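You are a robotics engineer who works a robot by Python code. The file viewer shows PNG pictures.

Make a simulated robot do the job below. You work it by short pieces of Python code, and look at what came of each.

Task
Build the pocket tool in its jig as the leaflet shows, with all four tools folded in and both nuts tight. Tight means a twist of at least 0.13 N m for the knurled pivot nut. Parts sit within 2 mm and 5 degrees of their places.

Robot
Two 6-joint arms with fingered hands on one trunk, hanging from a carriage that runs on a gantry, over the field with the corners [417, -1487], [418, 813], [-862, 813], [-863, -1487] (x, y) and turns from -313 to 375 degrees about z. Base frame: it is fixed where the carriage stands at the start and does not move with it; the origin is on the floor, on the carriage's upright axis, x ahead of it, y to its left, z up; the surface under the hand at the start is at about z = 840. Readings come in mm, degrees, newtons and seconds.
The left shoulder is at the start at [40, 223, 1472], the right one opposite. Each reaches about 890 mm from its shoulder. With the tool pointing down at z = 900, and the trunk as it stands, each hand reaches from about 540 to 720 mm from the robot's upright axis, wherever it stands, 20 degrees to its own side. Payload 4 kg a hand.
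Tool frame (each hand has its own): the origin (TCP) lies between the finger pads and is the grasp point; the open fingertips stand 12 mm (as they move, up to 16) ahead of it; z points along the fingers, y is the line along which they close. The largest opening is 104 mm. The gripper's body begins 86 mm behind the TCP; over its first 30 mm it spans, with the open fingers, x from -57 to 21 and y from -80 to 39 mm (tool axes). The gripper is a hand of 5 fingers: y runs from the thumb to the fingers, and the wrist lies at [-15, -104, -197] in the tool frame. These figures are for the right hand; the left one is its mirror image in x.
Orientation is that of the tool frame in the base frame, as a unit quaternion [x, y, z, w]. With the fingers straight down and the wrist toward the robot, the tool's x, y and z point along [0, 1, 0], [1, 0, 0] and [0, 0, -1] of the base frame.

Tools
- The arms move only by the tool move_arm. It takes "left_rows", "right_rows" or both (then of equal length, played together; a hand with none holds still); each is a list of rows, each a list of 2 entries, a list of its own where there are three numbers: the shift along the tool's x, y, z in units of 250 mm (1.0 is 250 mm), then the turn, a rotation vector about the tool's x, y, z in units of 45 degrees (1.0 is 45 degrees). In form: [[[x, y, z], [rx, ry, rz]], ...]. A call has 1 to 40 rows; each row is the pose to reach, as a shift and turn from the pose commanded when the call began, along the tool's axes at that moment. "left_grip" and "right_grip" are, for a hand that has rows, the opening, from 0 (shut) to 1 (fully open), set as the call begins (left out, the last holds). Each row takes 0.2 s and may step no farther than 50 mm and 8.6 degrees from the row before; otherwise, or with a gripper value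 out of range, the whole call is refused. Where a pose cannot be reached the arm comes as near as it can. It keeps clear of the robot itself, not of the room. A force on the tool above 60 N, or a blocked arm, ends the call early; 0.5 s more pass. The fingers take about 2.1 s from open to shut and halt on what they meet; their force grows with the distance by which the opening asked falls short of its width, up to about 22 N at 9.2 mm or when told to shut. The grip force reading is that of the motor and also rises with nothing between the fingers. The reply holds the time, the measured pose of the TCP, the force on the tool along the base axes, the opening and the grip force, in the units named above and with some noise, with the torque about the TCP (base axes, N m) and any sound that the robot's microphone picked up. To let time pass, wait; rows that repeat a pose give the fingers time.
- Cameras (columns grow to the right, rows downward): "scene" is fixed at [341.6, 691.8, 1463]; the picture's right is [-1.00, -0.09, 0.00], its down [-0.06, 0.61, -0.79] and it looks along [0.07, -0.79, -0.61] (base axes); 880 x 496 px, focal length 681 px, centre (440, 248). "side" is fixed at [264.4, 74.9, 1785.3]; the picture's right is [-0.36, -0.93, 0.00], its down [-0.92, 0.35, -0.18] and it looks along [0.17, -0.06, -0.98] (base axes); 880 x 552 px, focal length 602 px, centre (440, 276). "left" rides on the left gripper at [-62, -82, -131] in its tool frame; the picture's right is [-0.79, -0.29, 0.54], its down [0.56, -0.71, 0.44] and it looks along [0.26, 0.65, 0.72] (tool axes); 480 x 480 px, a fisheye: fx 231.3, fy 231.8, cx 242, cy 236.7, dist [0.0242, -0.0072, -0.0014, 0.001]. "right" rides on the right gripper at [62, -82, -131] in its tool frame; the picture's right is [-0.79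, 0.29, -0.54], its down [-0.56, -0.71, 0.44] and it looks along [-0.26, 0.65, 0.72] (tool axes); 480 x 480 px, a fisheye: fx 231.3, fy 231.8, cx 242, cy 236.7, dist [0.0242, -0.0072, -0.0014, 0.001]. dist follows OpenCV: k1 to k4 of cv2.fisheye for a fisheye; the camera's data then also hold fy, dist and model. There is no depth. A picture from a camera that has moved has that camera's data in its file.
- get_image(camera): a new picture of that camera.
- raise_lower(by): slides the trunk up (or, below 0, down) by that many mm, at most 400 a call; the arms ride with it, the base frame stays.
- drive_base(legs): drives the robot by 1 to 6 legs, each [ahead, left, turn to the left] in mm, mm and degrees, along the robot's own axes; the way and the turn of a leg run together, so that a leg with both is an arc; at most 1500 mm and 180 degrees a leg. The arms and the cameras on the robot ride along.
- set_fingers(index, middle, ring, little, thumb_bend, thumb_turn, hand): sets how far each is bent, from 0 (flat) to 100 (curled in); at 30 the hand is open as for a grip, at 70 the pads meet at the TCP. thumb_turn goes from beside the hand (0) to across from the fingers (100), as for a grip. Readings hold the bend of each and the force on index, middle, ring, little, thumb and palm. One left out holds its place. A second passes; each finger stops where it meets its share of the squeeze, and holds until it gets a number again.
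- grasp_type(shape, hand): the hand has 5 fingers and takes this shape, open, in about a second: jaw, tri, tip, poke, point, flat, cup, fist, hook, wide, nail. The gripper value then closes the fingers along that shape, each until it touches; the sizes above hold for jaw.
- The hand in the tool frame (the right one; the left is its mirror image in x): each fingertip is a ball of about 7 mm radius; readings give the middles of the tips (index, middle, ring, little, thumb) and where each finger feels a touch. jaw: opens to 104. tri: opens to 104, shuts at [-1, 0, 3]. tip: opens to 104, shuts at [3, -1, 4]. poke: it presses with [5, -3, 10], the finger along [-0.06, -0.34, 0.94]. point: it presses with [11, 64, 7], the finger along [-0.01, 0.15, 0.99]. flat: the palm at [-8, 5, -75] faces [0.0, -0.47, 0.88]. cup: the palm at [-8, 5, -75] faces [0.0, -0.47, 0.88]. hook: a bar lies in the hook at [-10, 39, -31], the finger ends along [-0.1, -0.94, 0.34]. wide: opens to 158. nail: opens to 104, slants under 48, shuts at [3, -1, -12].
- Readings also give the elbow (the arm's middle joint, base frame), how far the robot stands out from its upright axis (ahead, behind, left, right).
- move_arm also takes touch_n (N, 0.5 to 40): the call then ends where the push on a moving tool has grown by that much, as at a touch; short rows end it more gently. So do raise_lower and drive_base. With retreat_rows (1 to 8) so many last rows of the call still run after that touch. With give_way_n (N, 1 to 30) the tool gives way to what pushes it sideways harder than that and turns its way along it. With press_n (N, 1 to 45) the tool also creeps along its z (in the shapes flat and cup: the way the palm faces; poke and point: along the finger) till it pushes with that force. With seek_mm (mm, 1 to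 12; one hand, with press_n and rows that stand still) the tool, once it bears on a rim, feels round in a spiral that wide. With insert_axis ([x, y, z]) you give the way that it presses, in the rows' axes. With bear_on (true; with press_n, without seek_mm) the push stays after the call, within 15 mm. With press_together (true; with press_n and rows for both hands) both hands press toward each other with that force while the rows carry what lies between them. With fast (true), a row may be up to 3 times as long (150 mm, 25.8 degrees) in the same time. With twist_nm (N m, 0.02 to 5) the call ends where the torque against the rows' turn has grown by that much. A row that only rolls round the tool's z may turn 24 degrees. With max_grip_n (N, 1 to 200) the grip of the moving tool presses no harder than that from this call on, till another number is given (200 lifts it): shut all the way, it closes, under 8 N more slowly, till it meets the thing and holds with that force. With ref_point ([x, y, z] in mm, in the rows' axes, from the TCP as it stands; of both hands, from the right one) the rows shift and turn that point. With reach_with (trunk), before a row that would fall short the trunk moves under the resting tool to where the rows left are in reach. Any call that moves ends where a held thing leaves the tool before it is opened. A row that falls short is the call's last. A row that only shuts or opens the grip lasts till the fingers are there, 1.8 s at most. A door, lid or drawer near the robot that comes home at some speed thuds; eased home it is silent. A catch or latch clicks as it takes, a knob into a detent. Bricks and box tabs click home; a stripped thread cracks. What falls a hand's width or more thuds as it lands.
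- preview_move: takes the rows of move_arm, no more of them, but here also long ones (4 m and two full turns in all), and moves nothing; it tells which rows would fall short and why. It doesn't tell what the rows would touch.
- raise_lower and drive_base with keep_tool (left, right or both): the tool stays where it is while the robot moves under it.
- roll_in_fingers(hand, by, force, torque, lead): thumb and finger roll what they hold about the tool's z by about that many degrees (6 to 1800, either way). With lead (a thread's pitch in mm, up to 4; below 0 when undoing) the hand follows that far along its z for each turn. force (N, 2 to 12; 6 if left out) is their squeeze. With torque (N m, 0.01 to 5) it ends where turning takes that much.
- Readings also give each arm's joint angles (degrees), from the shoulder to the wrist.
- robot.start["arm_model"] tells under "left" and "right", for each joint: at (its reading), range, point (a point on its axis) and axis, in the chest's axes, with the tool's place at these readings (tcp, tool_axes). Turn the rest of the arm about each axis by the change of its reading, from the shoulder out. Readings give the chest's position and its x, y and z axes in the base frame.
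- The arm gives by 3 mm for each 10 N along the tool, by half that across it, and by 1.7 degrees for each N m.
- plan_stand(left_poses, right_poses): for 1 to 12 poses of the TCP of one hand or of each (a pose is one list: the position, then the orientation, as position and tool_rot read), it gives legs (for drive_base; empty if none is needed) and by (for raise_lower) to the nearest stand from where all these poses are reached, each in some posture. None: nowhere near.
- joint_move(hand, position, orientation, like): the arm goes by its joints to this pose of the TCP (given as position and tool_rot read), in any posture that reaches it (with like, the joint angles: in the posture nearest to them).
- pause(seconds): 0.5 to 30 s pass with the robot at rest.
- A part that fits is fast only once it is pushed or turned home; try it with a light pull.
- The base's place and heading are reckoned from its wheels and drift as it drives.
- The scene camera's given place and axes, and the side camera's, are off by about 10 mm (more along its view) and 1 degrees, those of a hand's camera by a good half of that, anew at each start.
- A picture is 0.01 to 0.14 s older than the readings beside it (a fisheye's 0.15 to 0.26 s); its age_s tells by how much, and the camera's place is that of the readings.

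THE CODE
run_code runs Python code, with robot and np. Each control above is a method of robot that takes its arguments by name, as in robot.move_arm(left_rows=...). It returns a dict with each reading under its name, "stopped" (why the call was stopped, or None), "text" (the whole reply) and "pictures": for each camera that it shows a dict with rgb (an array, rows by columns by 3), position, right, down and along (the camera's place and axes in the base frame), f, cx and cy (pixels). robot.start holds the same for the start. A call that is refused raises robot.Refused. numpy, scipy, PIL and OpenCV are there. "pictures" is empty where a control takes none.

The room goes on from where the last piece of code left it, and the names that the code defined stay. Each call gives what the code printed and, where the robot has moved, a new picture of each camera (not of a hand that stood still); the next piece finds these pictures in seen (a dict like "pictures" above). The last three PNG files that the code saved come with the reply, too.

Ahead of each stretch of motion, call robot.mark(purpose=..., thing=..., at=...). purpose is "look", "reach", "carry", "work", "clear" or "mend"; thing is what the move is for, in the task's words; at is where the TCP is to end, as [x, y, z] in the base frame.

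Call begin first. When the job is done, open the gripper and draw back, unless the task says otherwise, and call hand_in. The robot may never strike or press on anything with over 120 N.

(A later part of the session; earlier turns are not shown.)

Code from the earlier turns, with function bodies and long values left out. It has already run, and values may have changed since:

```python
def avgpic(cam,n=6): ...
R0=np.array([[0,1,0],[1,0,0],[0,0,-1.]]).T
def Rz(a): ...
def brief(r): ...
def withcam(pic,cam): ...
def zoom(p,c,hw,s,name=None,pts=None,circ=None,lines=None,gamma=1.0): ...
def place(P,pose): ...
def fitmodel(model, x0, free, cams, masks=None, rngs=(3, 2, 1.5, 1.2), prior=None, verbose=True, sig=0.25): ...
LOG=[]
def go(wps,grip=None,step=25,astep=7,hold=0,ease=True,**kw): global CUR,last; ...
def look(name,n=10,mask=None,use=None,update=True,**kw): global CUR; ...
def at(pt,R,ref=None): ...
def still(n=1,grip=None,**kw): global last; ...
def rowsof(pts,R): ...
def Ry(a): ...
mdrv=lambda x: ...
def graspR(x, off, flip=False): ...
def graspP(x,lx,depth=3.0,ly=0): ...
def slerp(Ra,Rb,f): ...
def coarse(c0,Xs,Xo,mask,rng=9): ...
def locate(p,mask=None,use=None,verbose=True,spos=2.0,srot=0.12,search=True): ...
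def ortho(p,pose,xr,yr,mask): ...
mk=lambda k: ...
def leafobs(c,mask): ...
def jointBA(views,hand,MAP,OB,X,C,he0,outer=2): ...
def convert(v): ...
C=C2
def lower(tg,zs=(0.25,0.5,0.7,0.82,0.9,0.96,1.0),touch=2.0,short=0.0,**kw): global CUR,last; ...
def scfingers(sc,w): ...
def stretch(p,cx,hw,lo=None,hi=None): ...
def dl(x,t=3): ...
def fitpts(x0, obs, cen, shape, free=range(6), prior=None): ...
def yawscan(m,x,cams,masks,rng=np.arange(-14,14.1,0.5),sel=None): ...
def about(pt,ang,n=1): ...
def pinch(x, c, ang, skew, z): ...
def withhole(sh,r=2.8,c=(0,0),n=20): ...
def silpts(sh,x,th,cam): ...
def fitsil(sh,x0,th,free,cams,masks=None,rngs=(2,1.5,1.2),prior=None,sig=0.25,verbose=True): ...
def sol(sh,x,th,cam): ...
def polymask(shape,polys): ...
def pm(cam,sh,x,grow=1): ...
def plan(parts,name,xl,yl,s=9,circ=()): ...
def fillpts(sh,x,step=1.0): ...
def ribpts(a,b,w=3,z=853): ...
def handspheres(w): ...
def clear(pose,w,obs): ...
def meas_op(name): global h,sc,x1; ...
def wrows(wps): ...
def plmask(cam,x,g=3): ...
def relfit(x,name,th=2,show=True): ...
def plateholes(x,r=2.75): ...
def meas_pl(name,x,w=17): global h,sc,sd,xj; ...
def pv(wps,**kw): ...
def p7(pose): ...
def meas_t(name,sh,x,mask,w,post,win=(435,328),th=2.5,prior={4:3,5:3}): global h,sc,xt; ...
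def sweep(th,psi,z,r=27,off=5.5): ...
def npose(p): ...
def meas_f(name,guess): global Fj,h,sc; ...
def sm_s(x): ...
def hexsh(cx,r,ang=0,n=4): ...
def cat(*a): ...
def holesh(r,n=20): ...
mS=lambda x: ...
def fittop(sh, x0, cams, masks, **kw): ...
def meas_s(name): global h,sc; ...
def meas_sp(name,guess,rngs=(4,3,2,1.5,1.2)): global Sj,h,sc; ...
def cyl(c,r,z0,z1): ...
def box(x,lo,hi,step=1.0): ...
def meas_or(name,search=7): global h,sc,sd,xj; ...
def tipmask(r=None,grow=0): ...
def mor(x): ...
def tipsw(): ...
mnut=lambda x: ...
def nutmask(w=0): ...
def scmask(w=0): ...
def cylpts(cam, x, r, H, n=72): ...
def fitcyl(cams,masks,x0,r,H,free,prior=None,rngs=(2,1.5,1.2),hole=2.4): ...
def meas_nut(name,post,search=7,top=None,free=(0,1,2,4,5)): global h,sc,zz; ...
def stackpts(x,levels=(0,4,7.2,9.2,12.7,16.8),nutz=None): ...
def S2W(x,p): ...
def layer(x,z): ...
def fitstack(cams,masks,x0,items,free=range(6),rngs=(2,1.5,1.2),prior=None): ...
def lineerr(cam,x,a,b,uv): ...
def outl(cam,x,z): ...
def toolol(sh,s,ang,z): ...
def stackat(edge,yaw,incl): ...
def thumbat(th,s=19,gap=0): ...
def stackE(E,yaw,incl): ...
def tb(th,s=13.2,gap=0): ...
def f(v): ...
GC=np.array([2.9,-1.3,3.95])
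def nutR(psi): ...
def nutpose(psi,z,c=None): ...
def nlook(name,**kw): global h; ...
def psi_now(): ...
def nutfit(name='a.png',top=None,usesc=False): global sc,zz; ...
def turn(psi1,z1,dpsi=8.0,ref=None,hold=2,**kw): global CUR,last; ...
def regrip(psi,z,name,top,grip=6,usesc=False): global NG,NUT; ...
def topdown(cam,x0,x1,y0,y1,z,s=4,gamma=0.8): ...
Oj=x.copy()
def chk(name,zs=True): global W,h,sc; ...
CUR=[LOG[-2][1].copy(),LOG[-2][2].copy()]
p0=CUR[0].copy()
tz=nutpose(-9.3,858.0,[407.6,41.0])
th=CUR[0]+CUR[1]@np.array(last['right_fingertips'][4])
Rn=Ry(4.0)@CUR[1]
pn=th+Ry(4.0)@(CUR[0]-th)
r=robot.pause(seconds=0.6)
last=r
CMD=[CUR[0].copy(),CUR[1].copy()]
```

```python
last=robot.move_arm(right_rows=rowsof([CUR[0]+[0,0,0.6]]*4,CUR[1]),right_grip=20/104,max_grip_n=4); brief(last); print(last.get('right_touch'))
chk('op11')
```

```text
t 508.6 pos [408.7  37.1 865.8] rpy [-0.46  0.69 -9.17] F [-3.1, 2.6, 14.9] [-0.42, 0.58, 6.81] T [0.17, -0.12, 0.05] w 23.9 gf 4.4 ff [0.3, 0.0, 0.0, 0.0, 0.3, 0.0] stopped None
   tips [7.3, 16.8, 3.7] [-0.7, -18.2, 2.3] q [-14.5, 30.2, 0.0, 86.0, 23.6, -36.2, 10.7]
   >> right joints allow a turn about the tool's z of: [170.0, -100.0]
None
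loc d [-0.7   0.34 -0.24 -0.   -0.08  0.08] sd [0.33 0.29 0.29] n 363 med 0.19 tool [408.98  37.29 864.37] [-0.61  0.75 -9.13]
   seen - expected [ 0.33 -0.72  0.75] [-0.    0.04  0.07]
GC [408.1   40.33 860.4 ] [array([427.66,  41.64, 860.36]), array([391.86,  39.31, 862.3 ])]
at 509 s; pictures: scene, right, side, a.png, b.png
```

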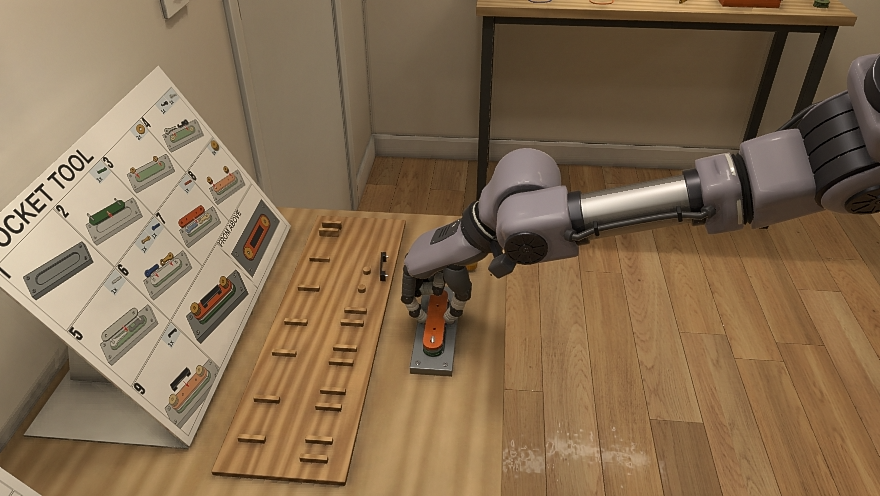

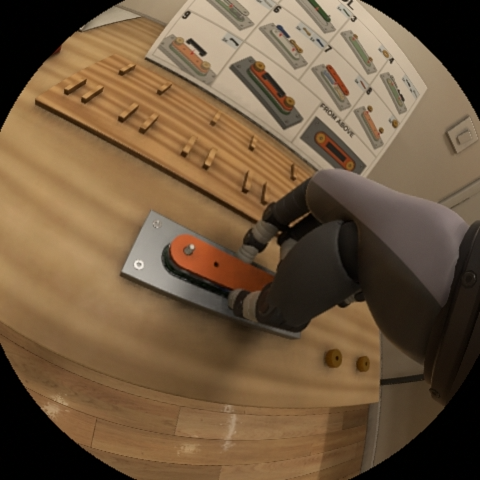

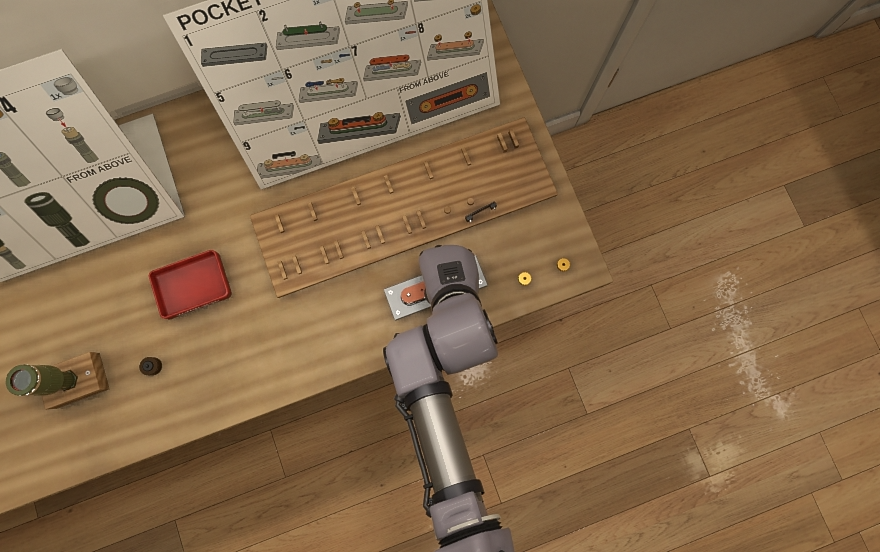

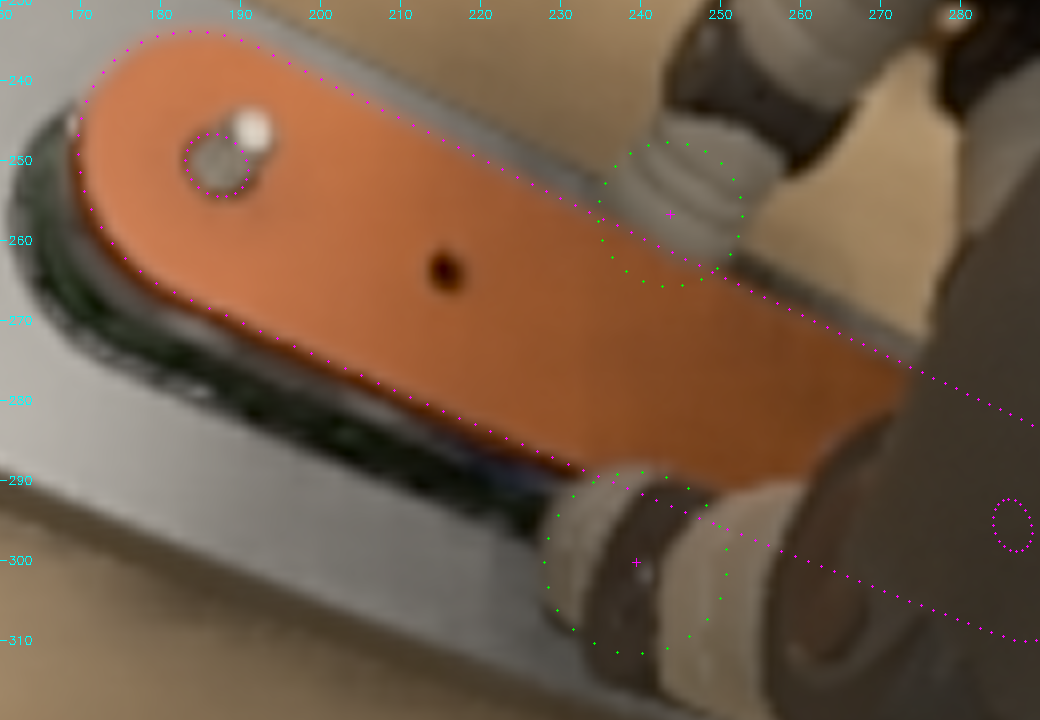

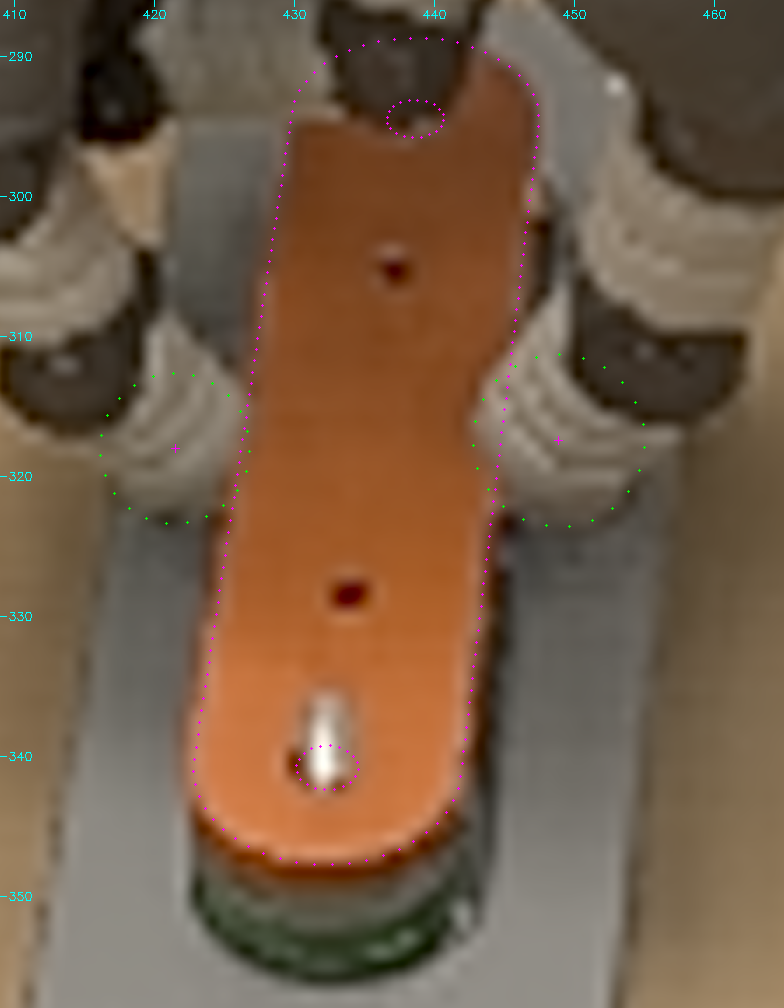

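```python
r=robot.pause(seconds=0.6); brief(r); last=r; print(r.get('right_touch'), r['right_bend'])
```

```text
t 509.2 pos [408.7  37.3 865.5] rpy [-0.46  0.69 -9.17] F [0.8, 0.2, 3.7] [-0.77, 0.96, 8.44] T [-0.08, 0.23, 0.02] w 22.6 gf 4.0 ff [0.0, 0.1, 0.1, 0.0, 0.0, 0.1] stopped None
   tips [7.3, 16.8, 3.7] [-0.7, -18.3, 3.1] q [-14.5, 30.1, 0.0, 86.0, 23.7, -36.2, 10.7]
None [64.0, 98.0, 100.0, 100.0, 61.0, 100.0]
at 509 s; pictures: scene, side
```

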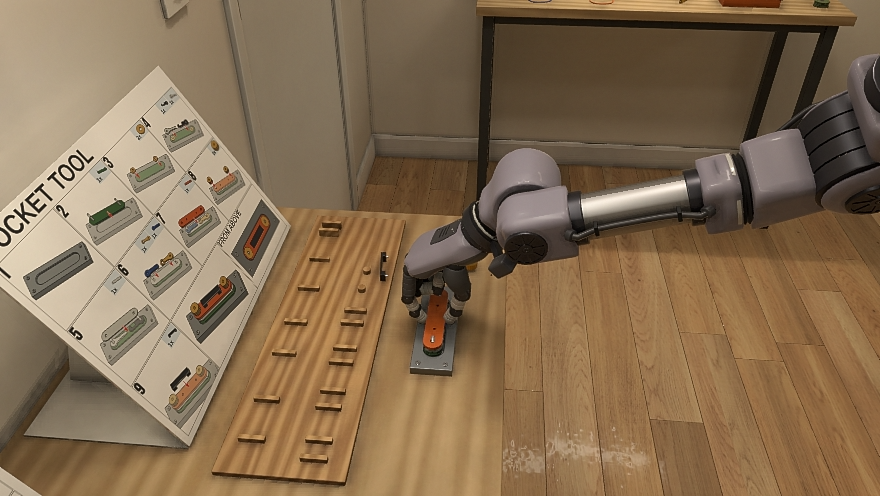

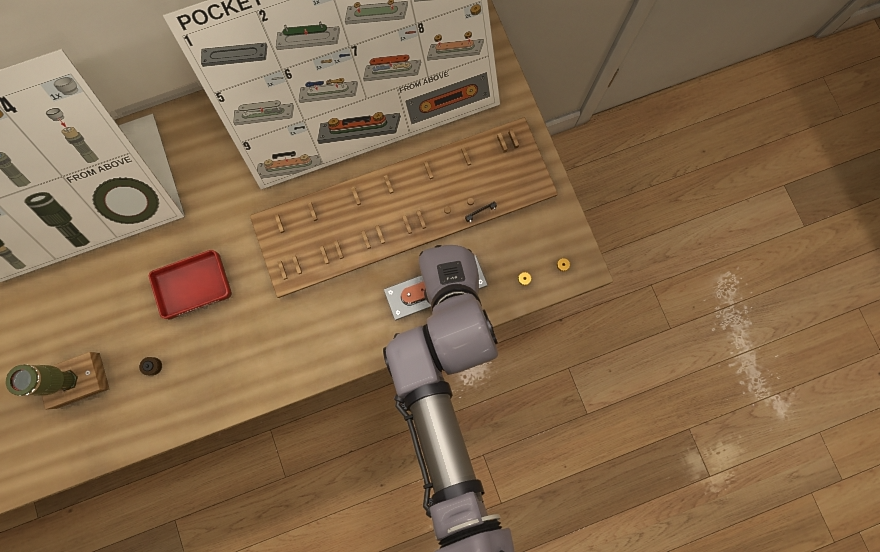

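```python
import time
for i in range(10):
    t0=time.time(); r=robot.pause(seconds=0.5)
    print(r['time'],r['right_position'],r['right_ft_force'],r.get('right_mean force'),r['right_wrist_torque'],r['right_grip_width'],r['right_grasp_force'],r['right_finger forces'],r['right_fingertips'][0],r['right_fingertips'][4],r.get('right_touch'),round(time.time()-t0,1))
last=r
chk('op12')
```

```text
512.2 [410.2, 39.7, 864.9] [-3.8, 5.9, 18.8] [-0.74, 2.72, 7.69] [0.31, -0.23, 0.08] 22.5 4.0 [0.2, 0.0, 0.0, 0.0, 0.5, 0.1] [7.3, 14.5, 3.6] [-0.9, -17.4, 1.6] [None, None, None, None, [-0.9, -13.0, 2.5]] 67.2
512.8 [410.2, 39.8, 864.8] [-1.0, 4.2, 10.5] [-0.52, 3.33, 7.83] [0.22, -0.13, 0.04] 22.5 3.9 [0.1, 0.0, 0.1, 0.0, 0.0, 0.0] [7.3, 14.5, 3.6] [-0.9, -17.4, 1.6] None 10.9
513.4 [409.9, 39.8, 865.1] [0.7, 2.7, 3.8] [-0.3, 2.88, 7.04] [-0.11, 0.09, 0.04] 22.0 4.5 [0.1, 0.1, 0.1, 0.0, 0.1, 0.0] [7.3, 13.9, 3.0] [-0.9, -17.4, 1.6] None 11.9
513.9 [410.2, 39.7, 865.0] [-0.2, 1.9, 6.9] [-1.01, 3.56, 9.62] [0.0, 0.07, 0.05] 22.7 4.0 [0.1, 0.0, 0.0, 0.1, 0.0, 0.1] [7.1, 15.3, 2.4] [-0.9, -17.4, 1.6] None 11.7
514.5 [409.7, 39.7, 864.9] [-1.6, 4.2, 10.0] [-0.43, 3.26, 8.62] [0.18, -0.15, 0.05] 22.4 4.2 [0.2, 0.0, 0.0, 0.1, 0.4, 0.1] [7.1, 15.3, 2.4] [-0.9, -17.4, 1.6] [None, None, None, None, [-0.9, -12.8, 1.8]] 11.3
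515.1 [410.0, 39.5, 864.4] [-2.7, 4.4, 11.3] [-0.22, 2.8, 7.33] [0.24, -0.21, 0.09] 22.5 3.8 [0.1, 0.0, 0.1, 0.0, 0.4, 0.0] [7.1, 15.3, 2.4] [-0.9, -17.4, 1.6] [None, None, None, None, [-1.1, -13.4, 1.8]] 11.9
515.7 [409.9, 40.1, 864.4] [0.1, 2.4, 7.2] [-0.36, 3.03, 8.62] [0.01, 0.1, 0.0] 22.5 4.1 [0.0, 0.0, 0.1, 0.0, 0.0, 0.0] [7.1, 15.3, 2.4] [-0.9, -17.4, 1.6] None 12.5
516.3 [409.8, 39.6, 864.8] [-4.0, 8.1, 20.2] [-1.1, 3.52, 9.19] [0.34, -0.45, 0.11] 22.5 4.0 [0.0, 0.1, 0.1, 0.0, 0.0, 0.0] [7.1, 15.3, 2.4] [-0.8, -18.0, 1.9] None 12.9
516.9 [409.2, 39.5, 864.2] [0.7, 1.8, 4.8] [-0.41, 2.95, 8.27] [-0.01, 0.09, 0.07] 22.3 4.0 [0.0, 0.0, 0.1, 0.0, 0.1, 0.0] [7.1, 15.3, 2.4] [-1.0, -16.6, 1.7] None 13.3
517.5 [410.7, 40.5, 865.6] [-1.1, 2.3, 6.9] [-0.46, 2.63, 7.79] [0.01, 0.07, -0.02] 22.4 3.6 [0.1, 0.0, 0.1, 0.0, 0.3, 0.0] [7.1, 15.3, 2.4] [-1.2, -18.5, 1.8] [None, None, None, None, [-0.4, -12.6, 1.9]] 14.7
loc d [-0.42  0.52 -0.38  0.05 -0.04 -0.03] sd [0.31 0.27 0.29] n 356 med 0.12 tool [408.71  38.73 864.89] [-0.6   1.   -9.15]
   seen - expected [-0.27  1.44  0.52] [ 0.06  0.24 -0.02]
GC [407.81  41.77 860.93] [array([425.88,  43.13, 862.13]), array([391.21,  40.32, 863.4 ])]
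at 521 s; pictures: scene, side, a.png, b.png
```

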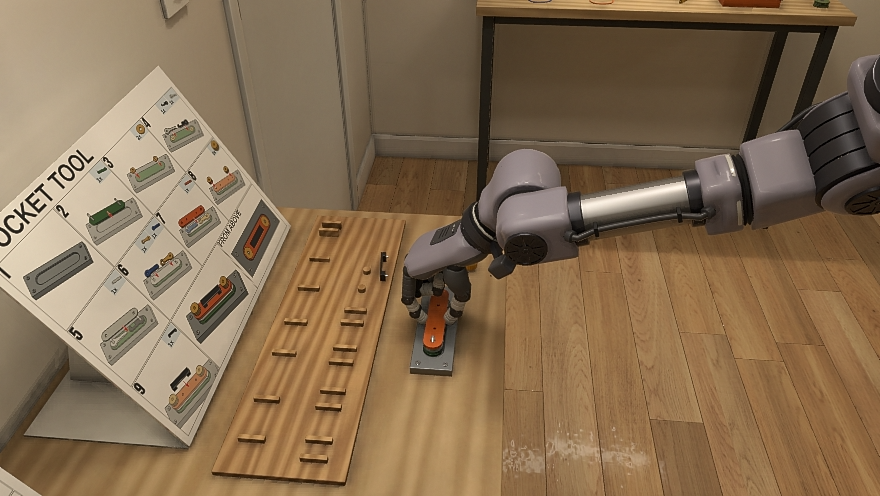

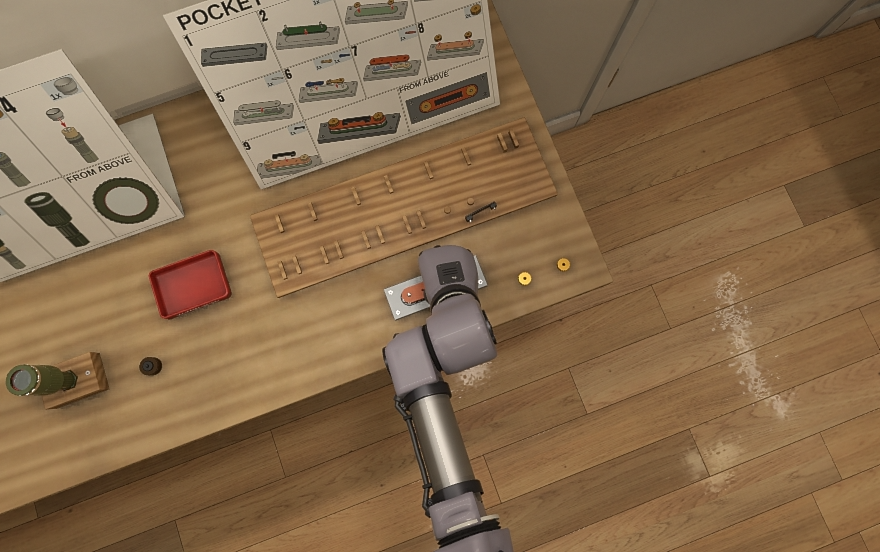

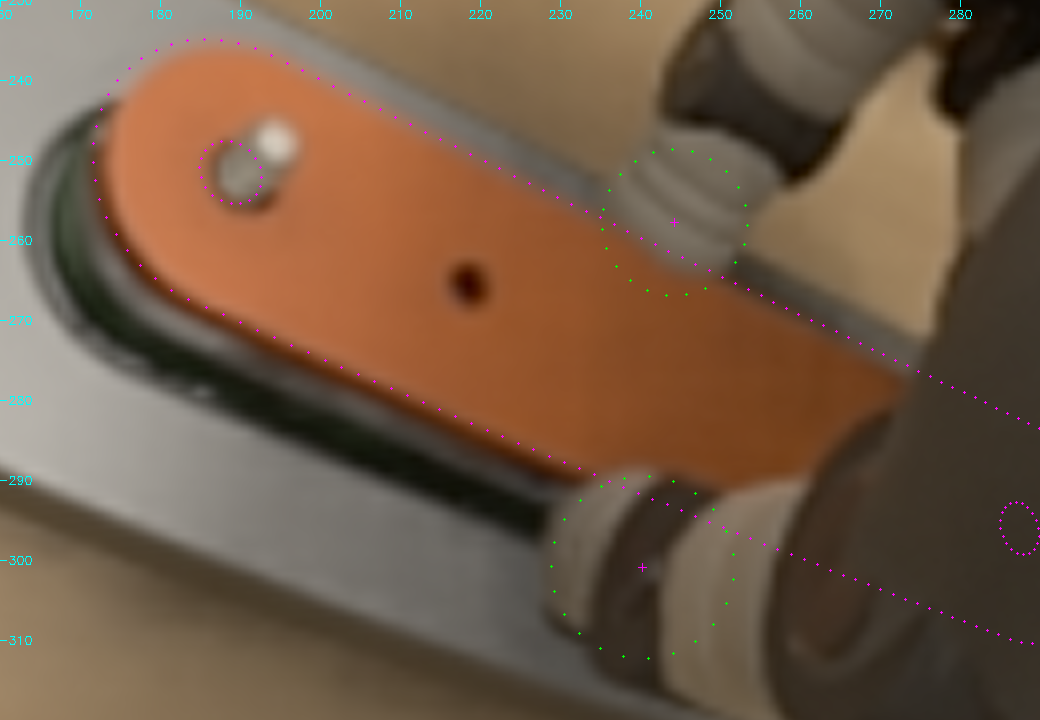

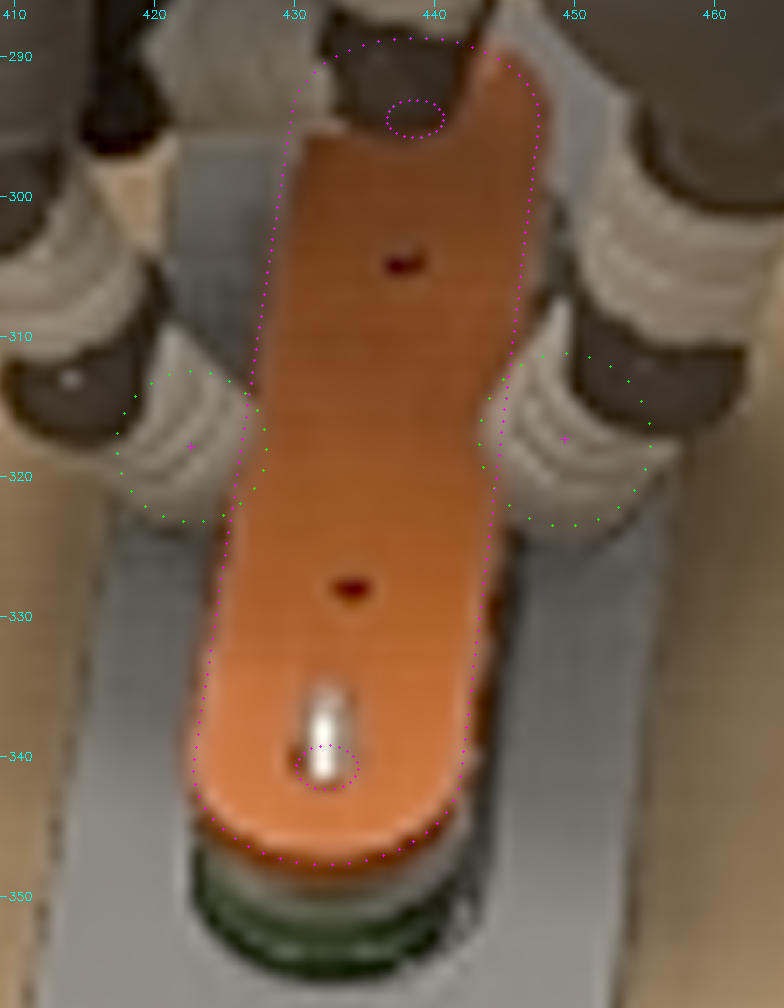

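```python
CUR=[CMD[0]+[0,0,0.6],CMD[1].copy()]
go([(CUR[0]+[0,0,1.2],CUR[1])],grip=30/104,hold=3,max_grip_n=200)
h=look('op13',8,tipmask()); print(tipsw())
sc=withcam(avgpic('scene',12),C['scene']); sd=withcam(avgpic('side',12),C['side'])
sdm=polymask((552,880),[[(414,240),(475,240),(480,290),(475,330),(426,330),(417,290)]])
scm=polymask((496,880),[[(400,260),(480,260),(480,300),(400,300)],[(400,300),(427,300),(425,326),(400,326)],[(446,300),(480,300),(480,328),(445,328)]])
Oj=fitmodel(plateholes,Oj,[0,1,3],[h,sc,sd],[tipmask(),scm,sdm],rngs=(3,2,1.5,1.2))
W=tipsw()
zoom(h,(225,275),(65,45),8,'a.png',gamma=0.6,circ=[(W[0],7),(W[1],8)],pts=W,lines=[place(plateholes(Oj)[0],Oj)])
zoom(sc,(437,322),(28,36),14,'b.png',gamma=0.6,circ=[(W[0],7),(W[1],8)],pts=W,lines=[place(plateholes(Oj)[0],Oj)])
```

```text
t 523.6 pos [407.2  39.2 863.1] rpy [-0.55  0.77 -9.17] F [0.5, -0.3, 0.9] [-0.18, 0.78, 1.85] T [0.04, -0.01, -0.03] w 30.5 gf 0.0 ff [0.9, 0.0, 0.1, 0.1, 0.0, 0.0] stopped None
   tips [7.3, 21.9, 4.3] [0.4, -23.2, 3.3] q [-14.5, 30.0, 0.0, 85.9, 23.4, -36.2, 10.8]
   >> right joints allow a turn about the tool's z of: [170.0, -110.0]
loc d [ 0.5   0.16  0.37  0.   -0.07  0.03] sd [0.3  0.27 0.29] n 359 med 0.13 tool [407.49  37.6  863.36] [-0.68  0.87 -9.27]
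   seen - expected [-0.39 -0.23 -0.23] [-0.07 -0.08 -0.11]
[array([431.19,  41.07, 858.63]), array([385.59,  41.54, 860.4 ])]
fit [408.37  40.9  864.86  89.63   0.     0.    88.14  11.96] sd [0.06 0.08 0.11] [(100, 0.17), (109, 0.26), (62, 0.23)]
at 524 s; pictures: scene, right, side, a.png, b.png
```

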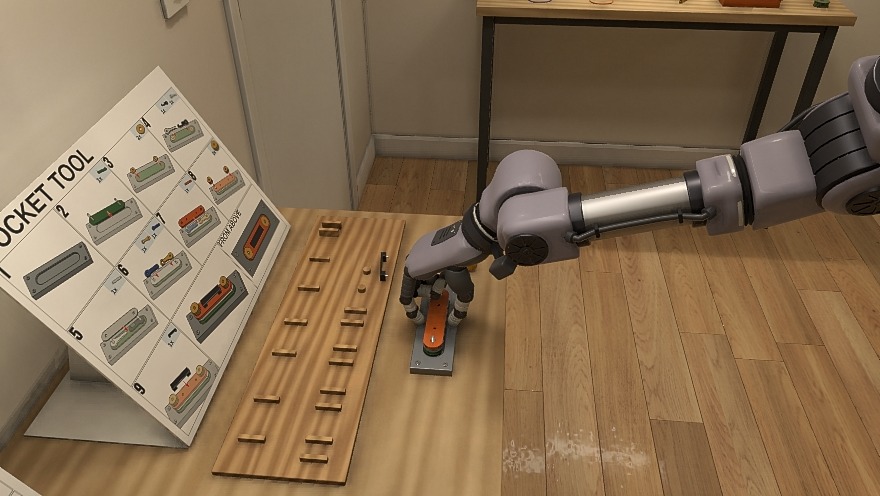

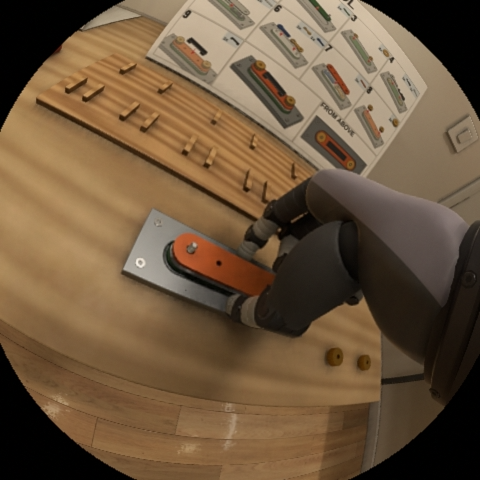

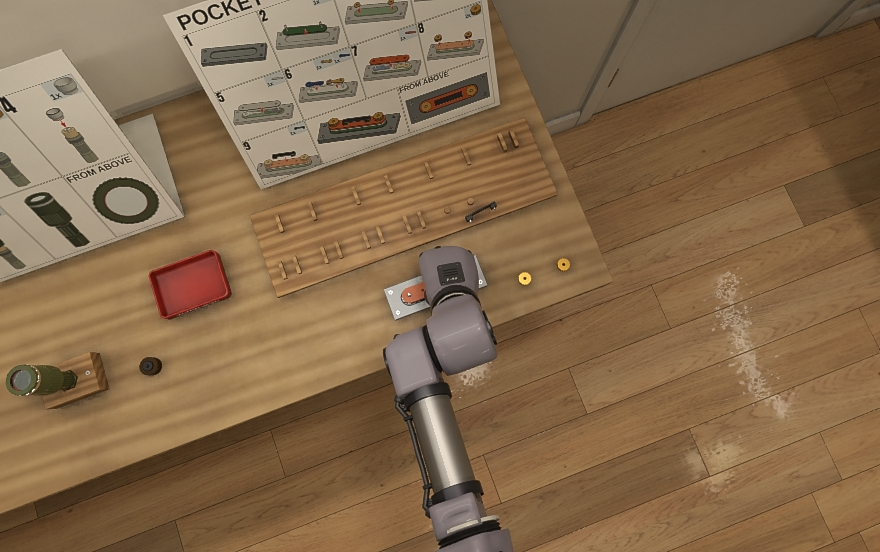

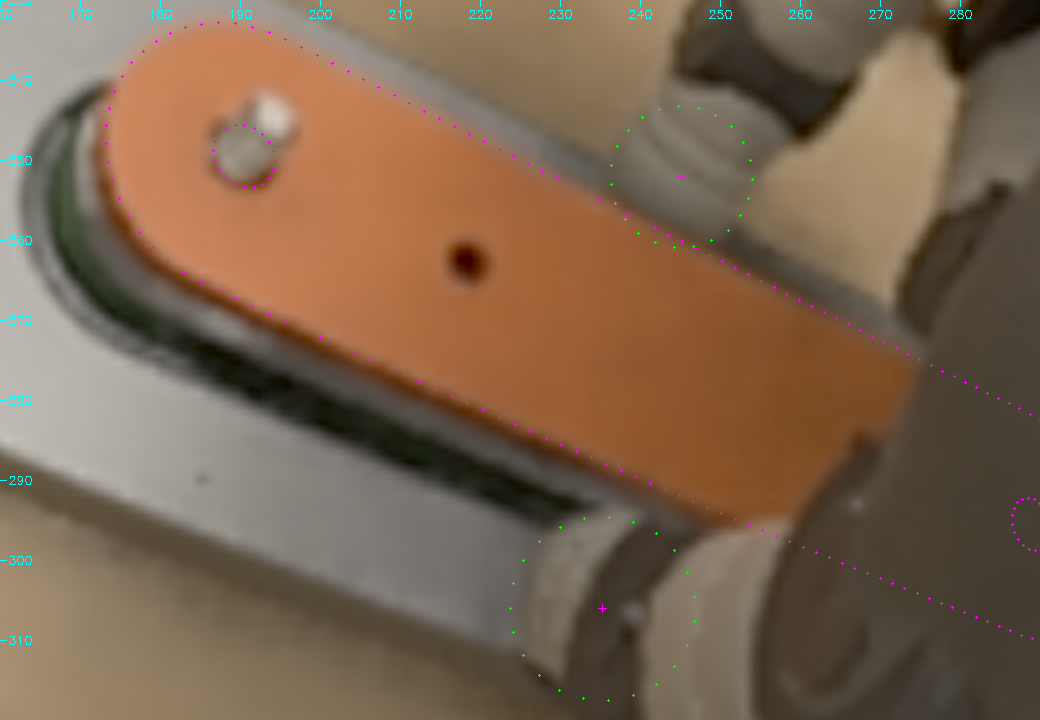

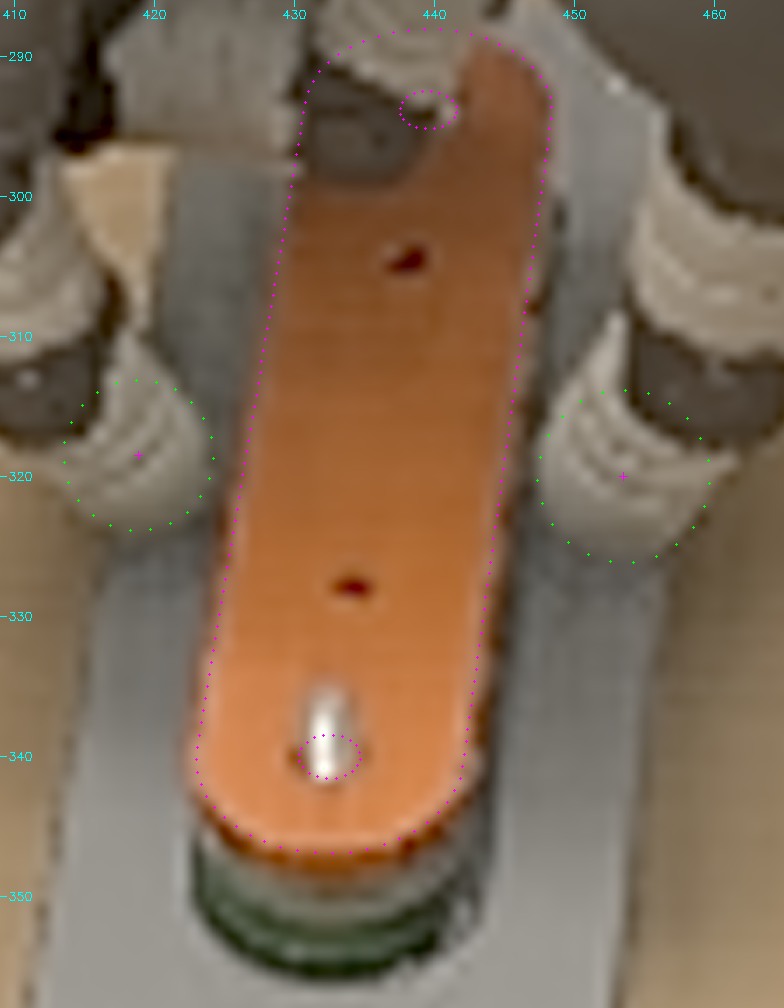

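```python
Rn=Rz(-9.6)@Ry(-1.3)@R0
tgt=at([407.7,40.9,862.2],Rn,ref=GC)
go([tgt],step=2,hold=1)
still(4,grip=24.5/104)
r=robot.pause(seconds=0.6); brief(r); last=r; print(r.get('right_touch'))
chk('op14')
```

```text
t 524.4 pos [409.5  38.7 865.9] rpy [-0.04 -1.47 -9.49] F [0.0, 0.0, 0.2]  T [0.0, -0.01, -0.02] w 32.7 gf 0.0 ff [0.0, 0.0, 0.0, 0.1, 0.0, 0.0] stopped None
   tips [7.2, 21.0, 3.7] [0.4, -23.2, 3.3] q [-15.7, 30.3, 0.0, 86.3, 23.0, -33.1, 12.1]
   >> right joints allow a turn about the tool's z of: [180.0, -120.0]
t 525.9 pos [409.5  38.8 866. ] rpy [ 0.03 -1.38 -9.49] F [0.0, -0.2, -0.3] [-0.25, 0.03, 0.4] T [-0.03, 0.0, 0.01] w 26.3 gf 0.0 ff [0.0, 0.0, 0.0, 0.0, 0.0, 0.0] stopped None
   tips [7.3, 19.4, 3.8] [0.4, -21.2, 3.0] q [-15.7, 30.3, 0.0, 86.3, 23.0, -33.1, 12.1]
   >> right joints allow a turn about the tool's z of: [180.0, -120.0]
   touch None
t 526.6 pos [409.5  38.8 865.9] rpy [ 0.03 -1.38 -9.49] F [-0.3, -0.2, -0.6] [0.06, -0.02, 0.17] T [-0.01, 0.01, -0.02] w 26.3 gf 0.0 ff [0.1, 0.0, 0.0, 0.0, 0.1, 0.0] stopped None
   tips [7.3, 19.4, 3.8] [0.4, -21.2, 3.0] q [-15.7, 30.3, 0.0, 86.3, 23.0, -33.1, 12.1]
None
loc d [-0.86  0.24  0.42  0.03 -0.08  0.07] sd [0.32 0.29 0.31] n 357 med 0.17 tool [408.77  38.04 866.36] [-0.05 -1.42 -9.56]
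   seen - expected [0.36 0.2  0.18] [-0.07 -0.11  0.04]
GC [408.07  41.1  862.38] [array([430.19,  41.83, 863.06]), array([389.  ,  41.78, 862.86])]
at 527 s; pictures: scene, right, side, a.png, b.png
```

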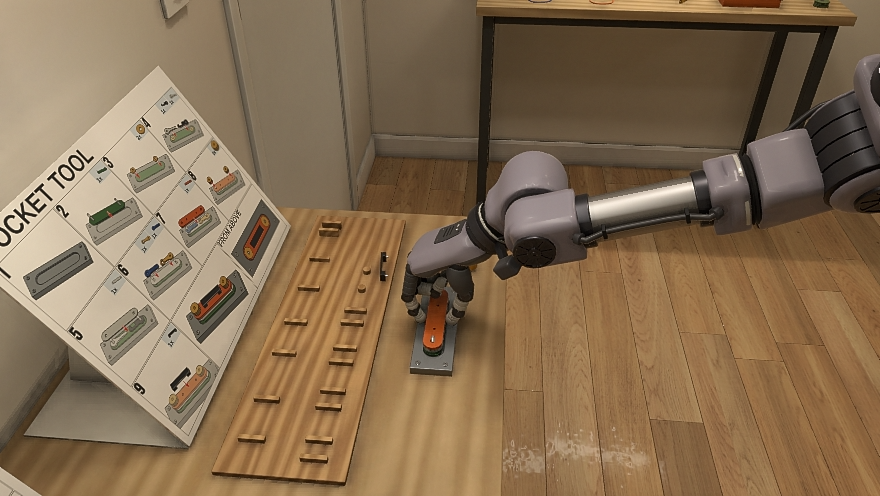

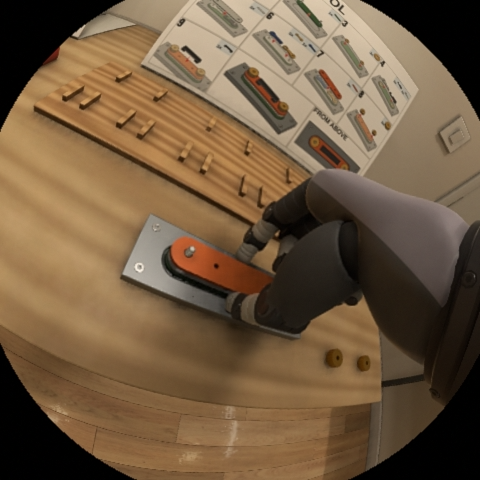

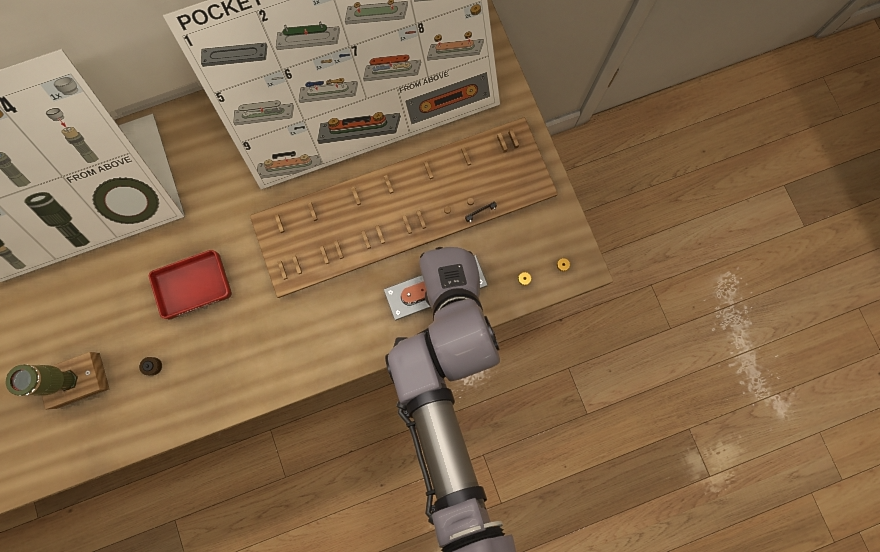

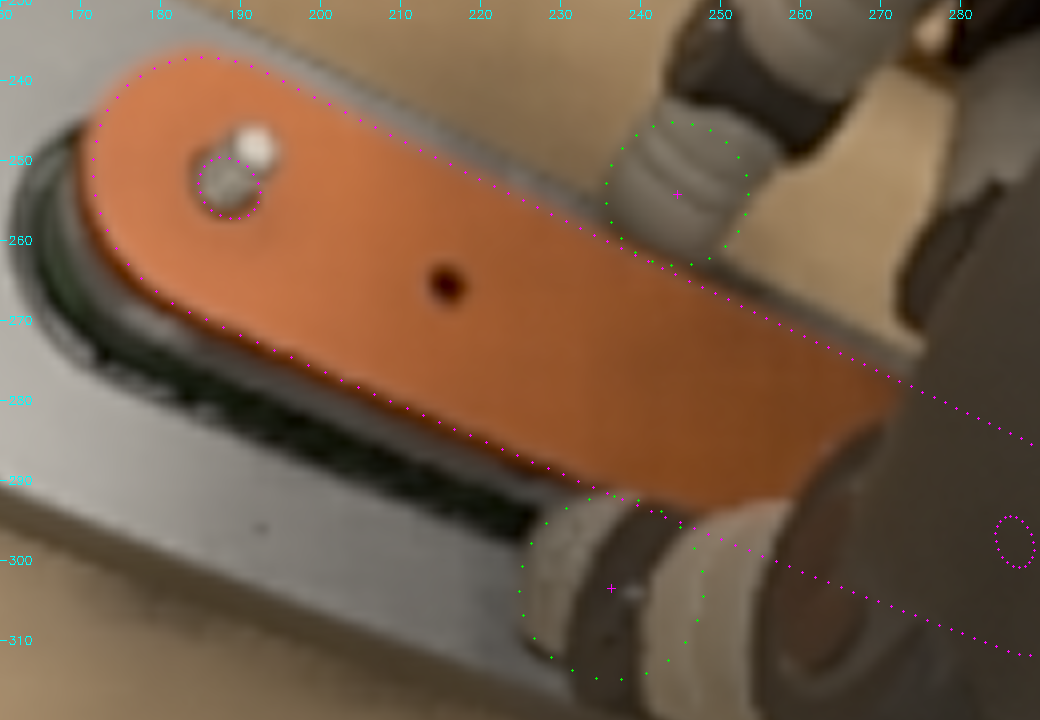

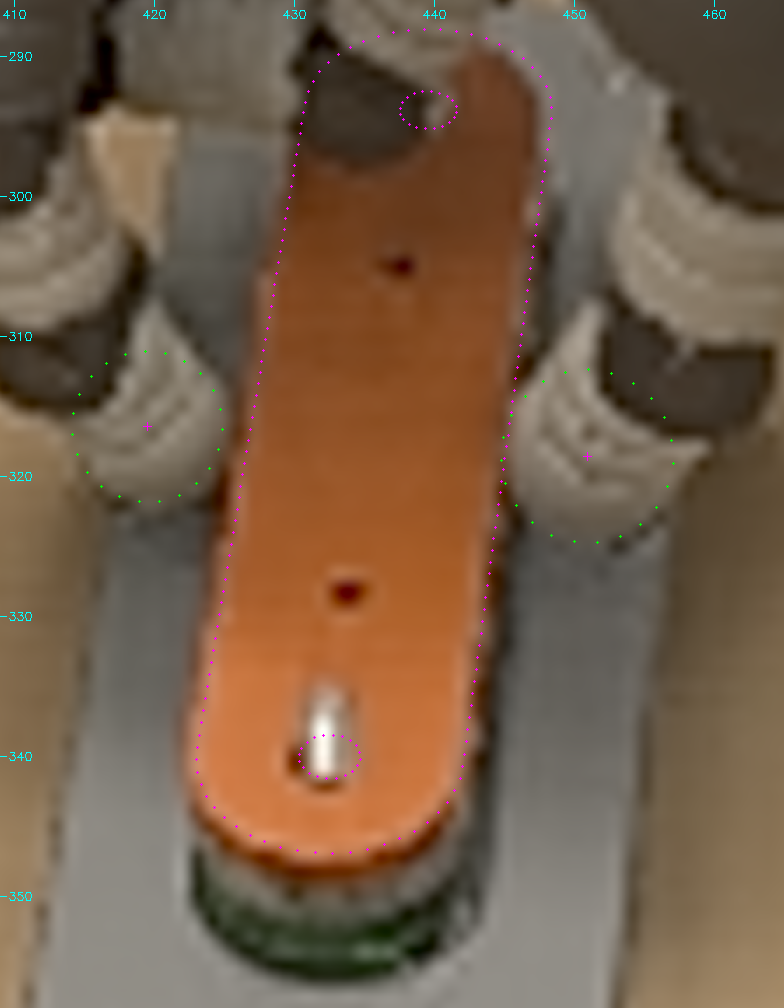

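```python
go([(CUR[0]+[-1.2,0,0],CUR[1])],step=2,hold=4,grip=22.3/104)
r=robot.pause(seconds=0.6); brief(r); last=r; print(r.get('right_touch'))
chk('op15')
```

```text
t 528.2 pos [409.6  38.5 872.6] rpy [ 0.04 -1.54 -9.33] F [0.7, 0.8, 6.3] [-1.01, 0.69, 8.39] T [-0.07, 0.2, -0.01] w 22.9 gf 1.0 ff [0.1, 0.0, 0.0, 0.0, 0.0, 0.1] stopped None
   tips [7.1, 12.9, 2.8] [-0.8, -16.5, 2.7] q [-16.1, 30.8, 0.0, 87.4, 23.0, -33.6, 12.8]
   >> right joints allow a turn about the tool's z of: [180.0, -120.0]
t 528.8 pos [408.1  38.9 867. ] rpy [ 0.03 -1.38 -9.49] F [-0.2, 0.5, 3.7] [-0.89, 0.34, 7.16] T [0.06, -0.04, 0.01] w 21.4 gf 0.5 ff [0.1, 0.0, 0.0, 0.0, 0.2, 0.1] stopped None
   tips [6.1, 18.2, 4.5] [-0.5, -18.6, 2.5] q [-16.0, 30.5, 0.0, 86.6, 23.1, -33.1, 12.3]
None
loc d [ 0.82  1.14 -0.22  0.01 -0.07  0.05] sd [0.31 0.29 0.31] n 362 med 0.14 tool [407.88  37.79 867.22] [-0.07 -1.33 -9.57]
   seen - expected [ 0.3  -0.26  0.86] [-0.    0.1  -0.01]
GC [407.17  40.84 863.24] [array([427.92,  40.59, 863.16]), array([390.5 ,  40.21, 864.32])]
at 529 s; pictures: scene, right, side, a.png, b.png
```

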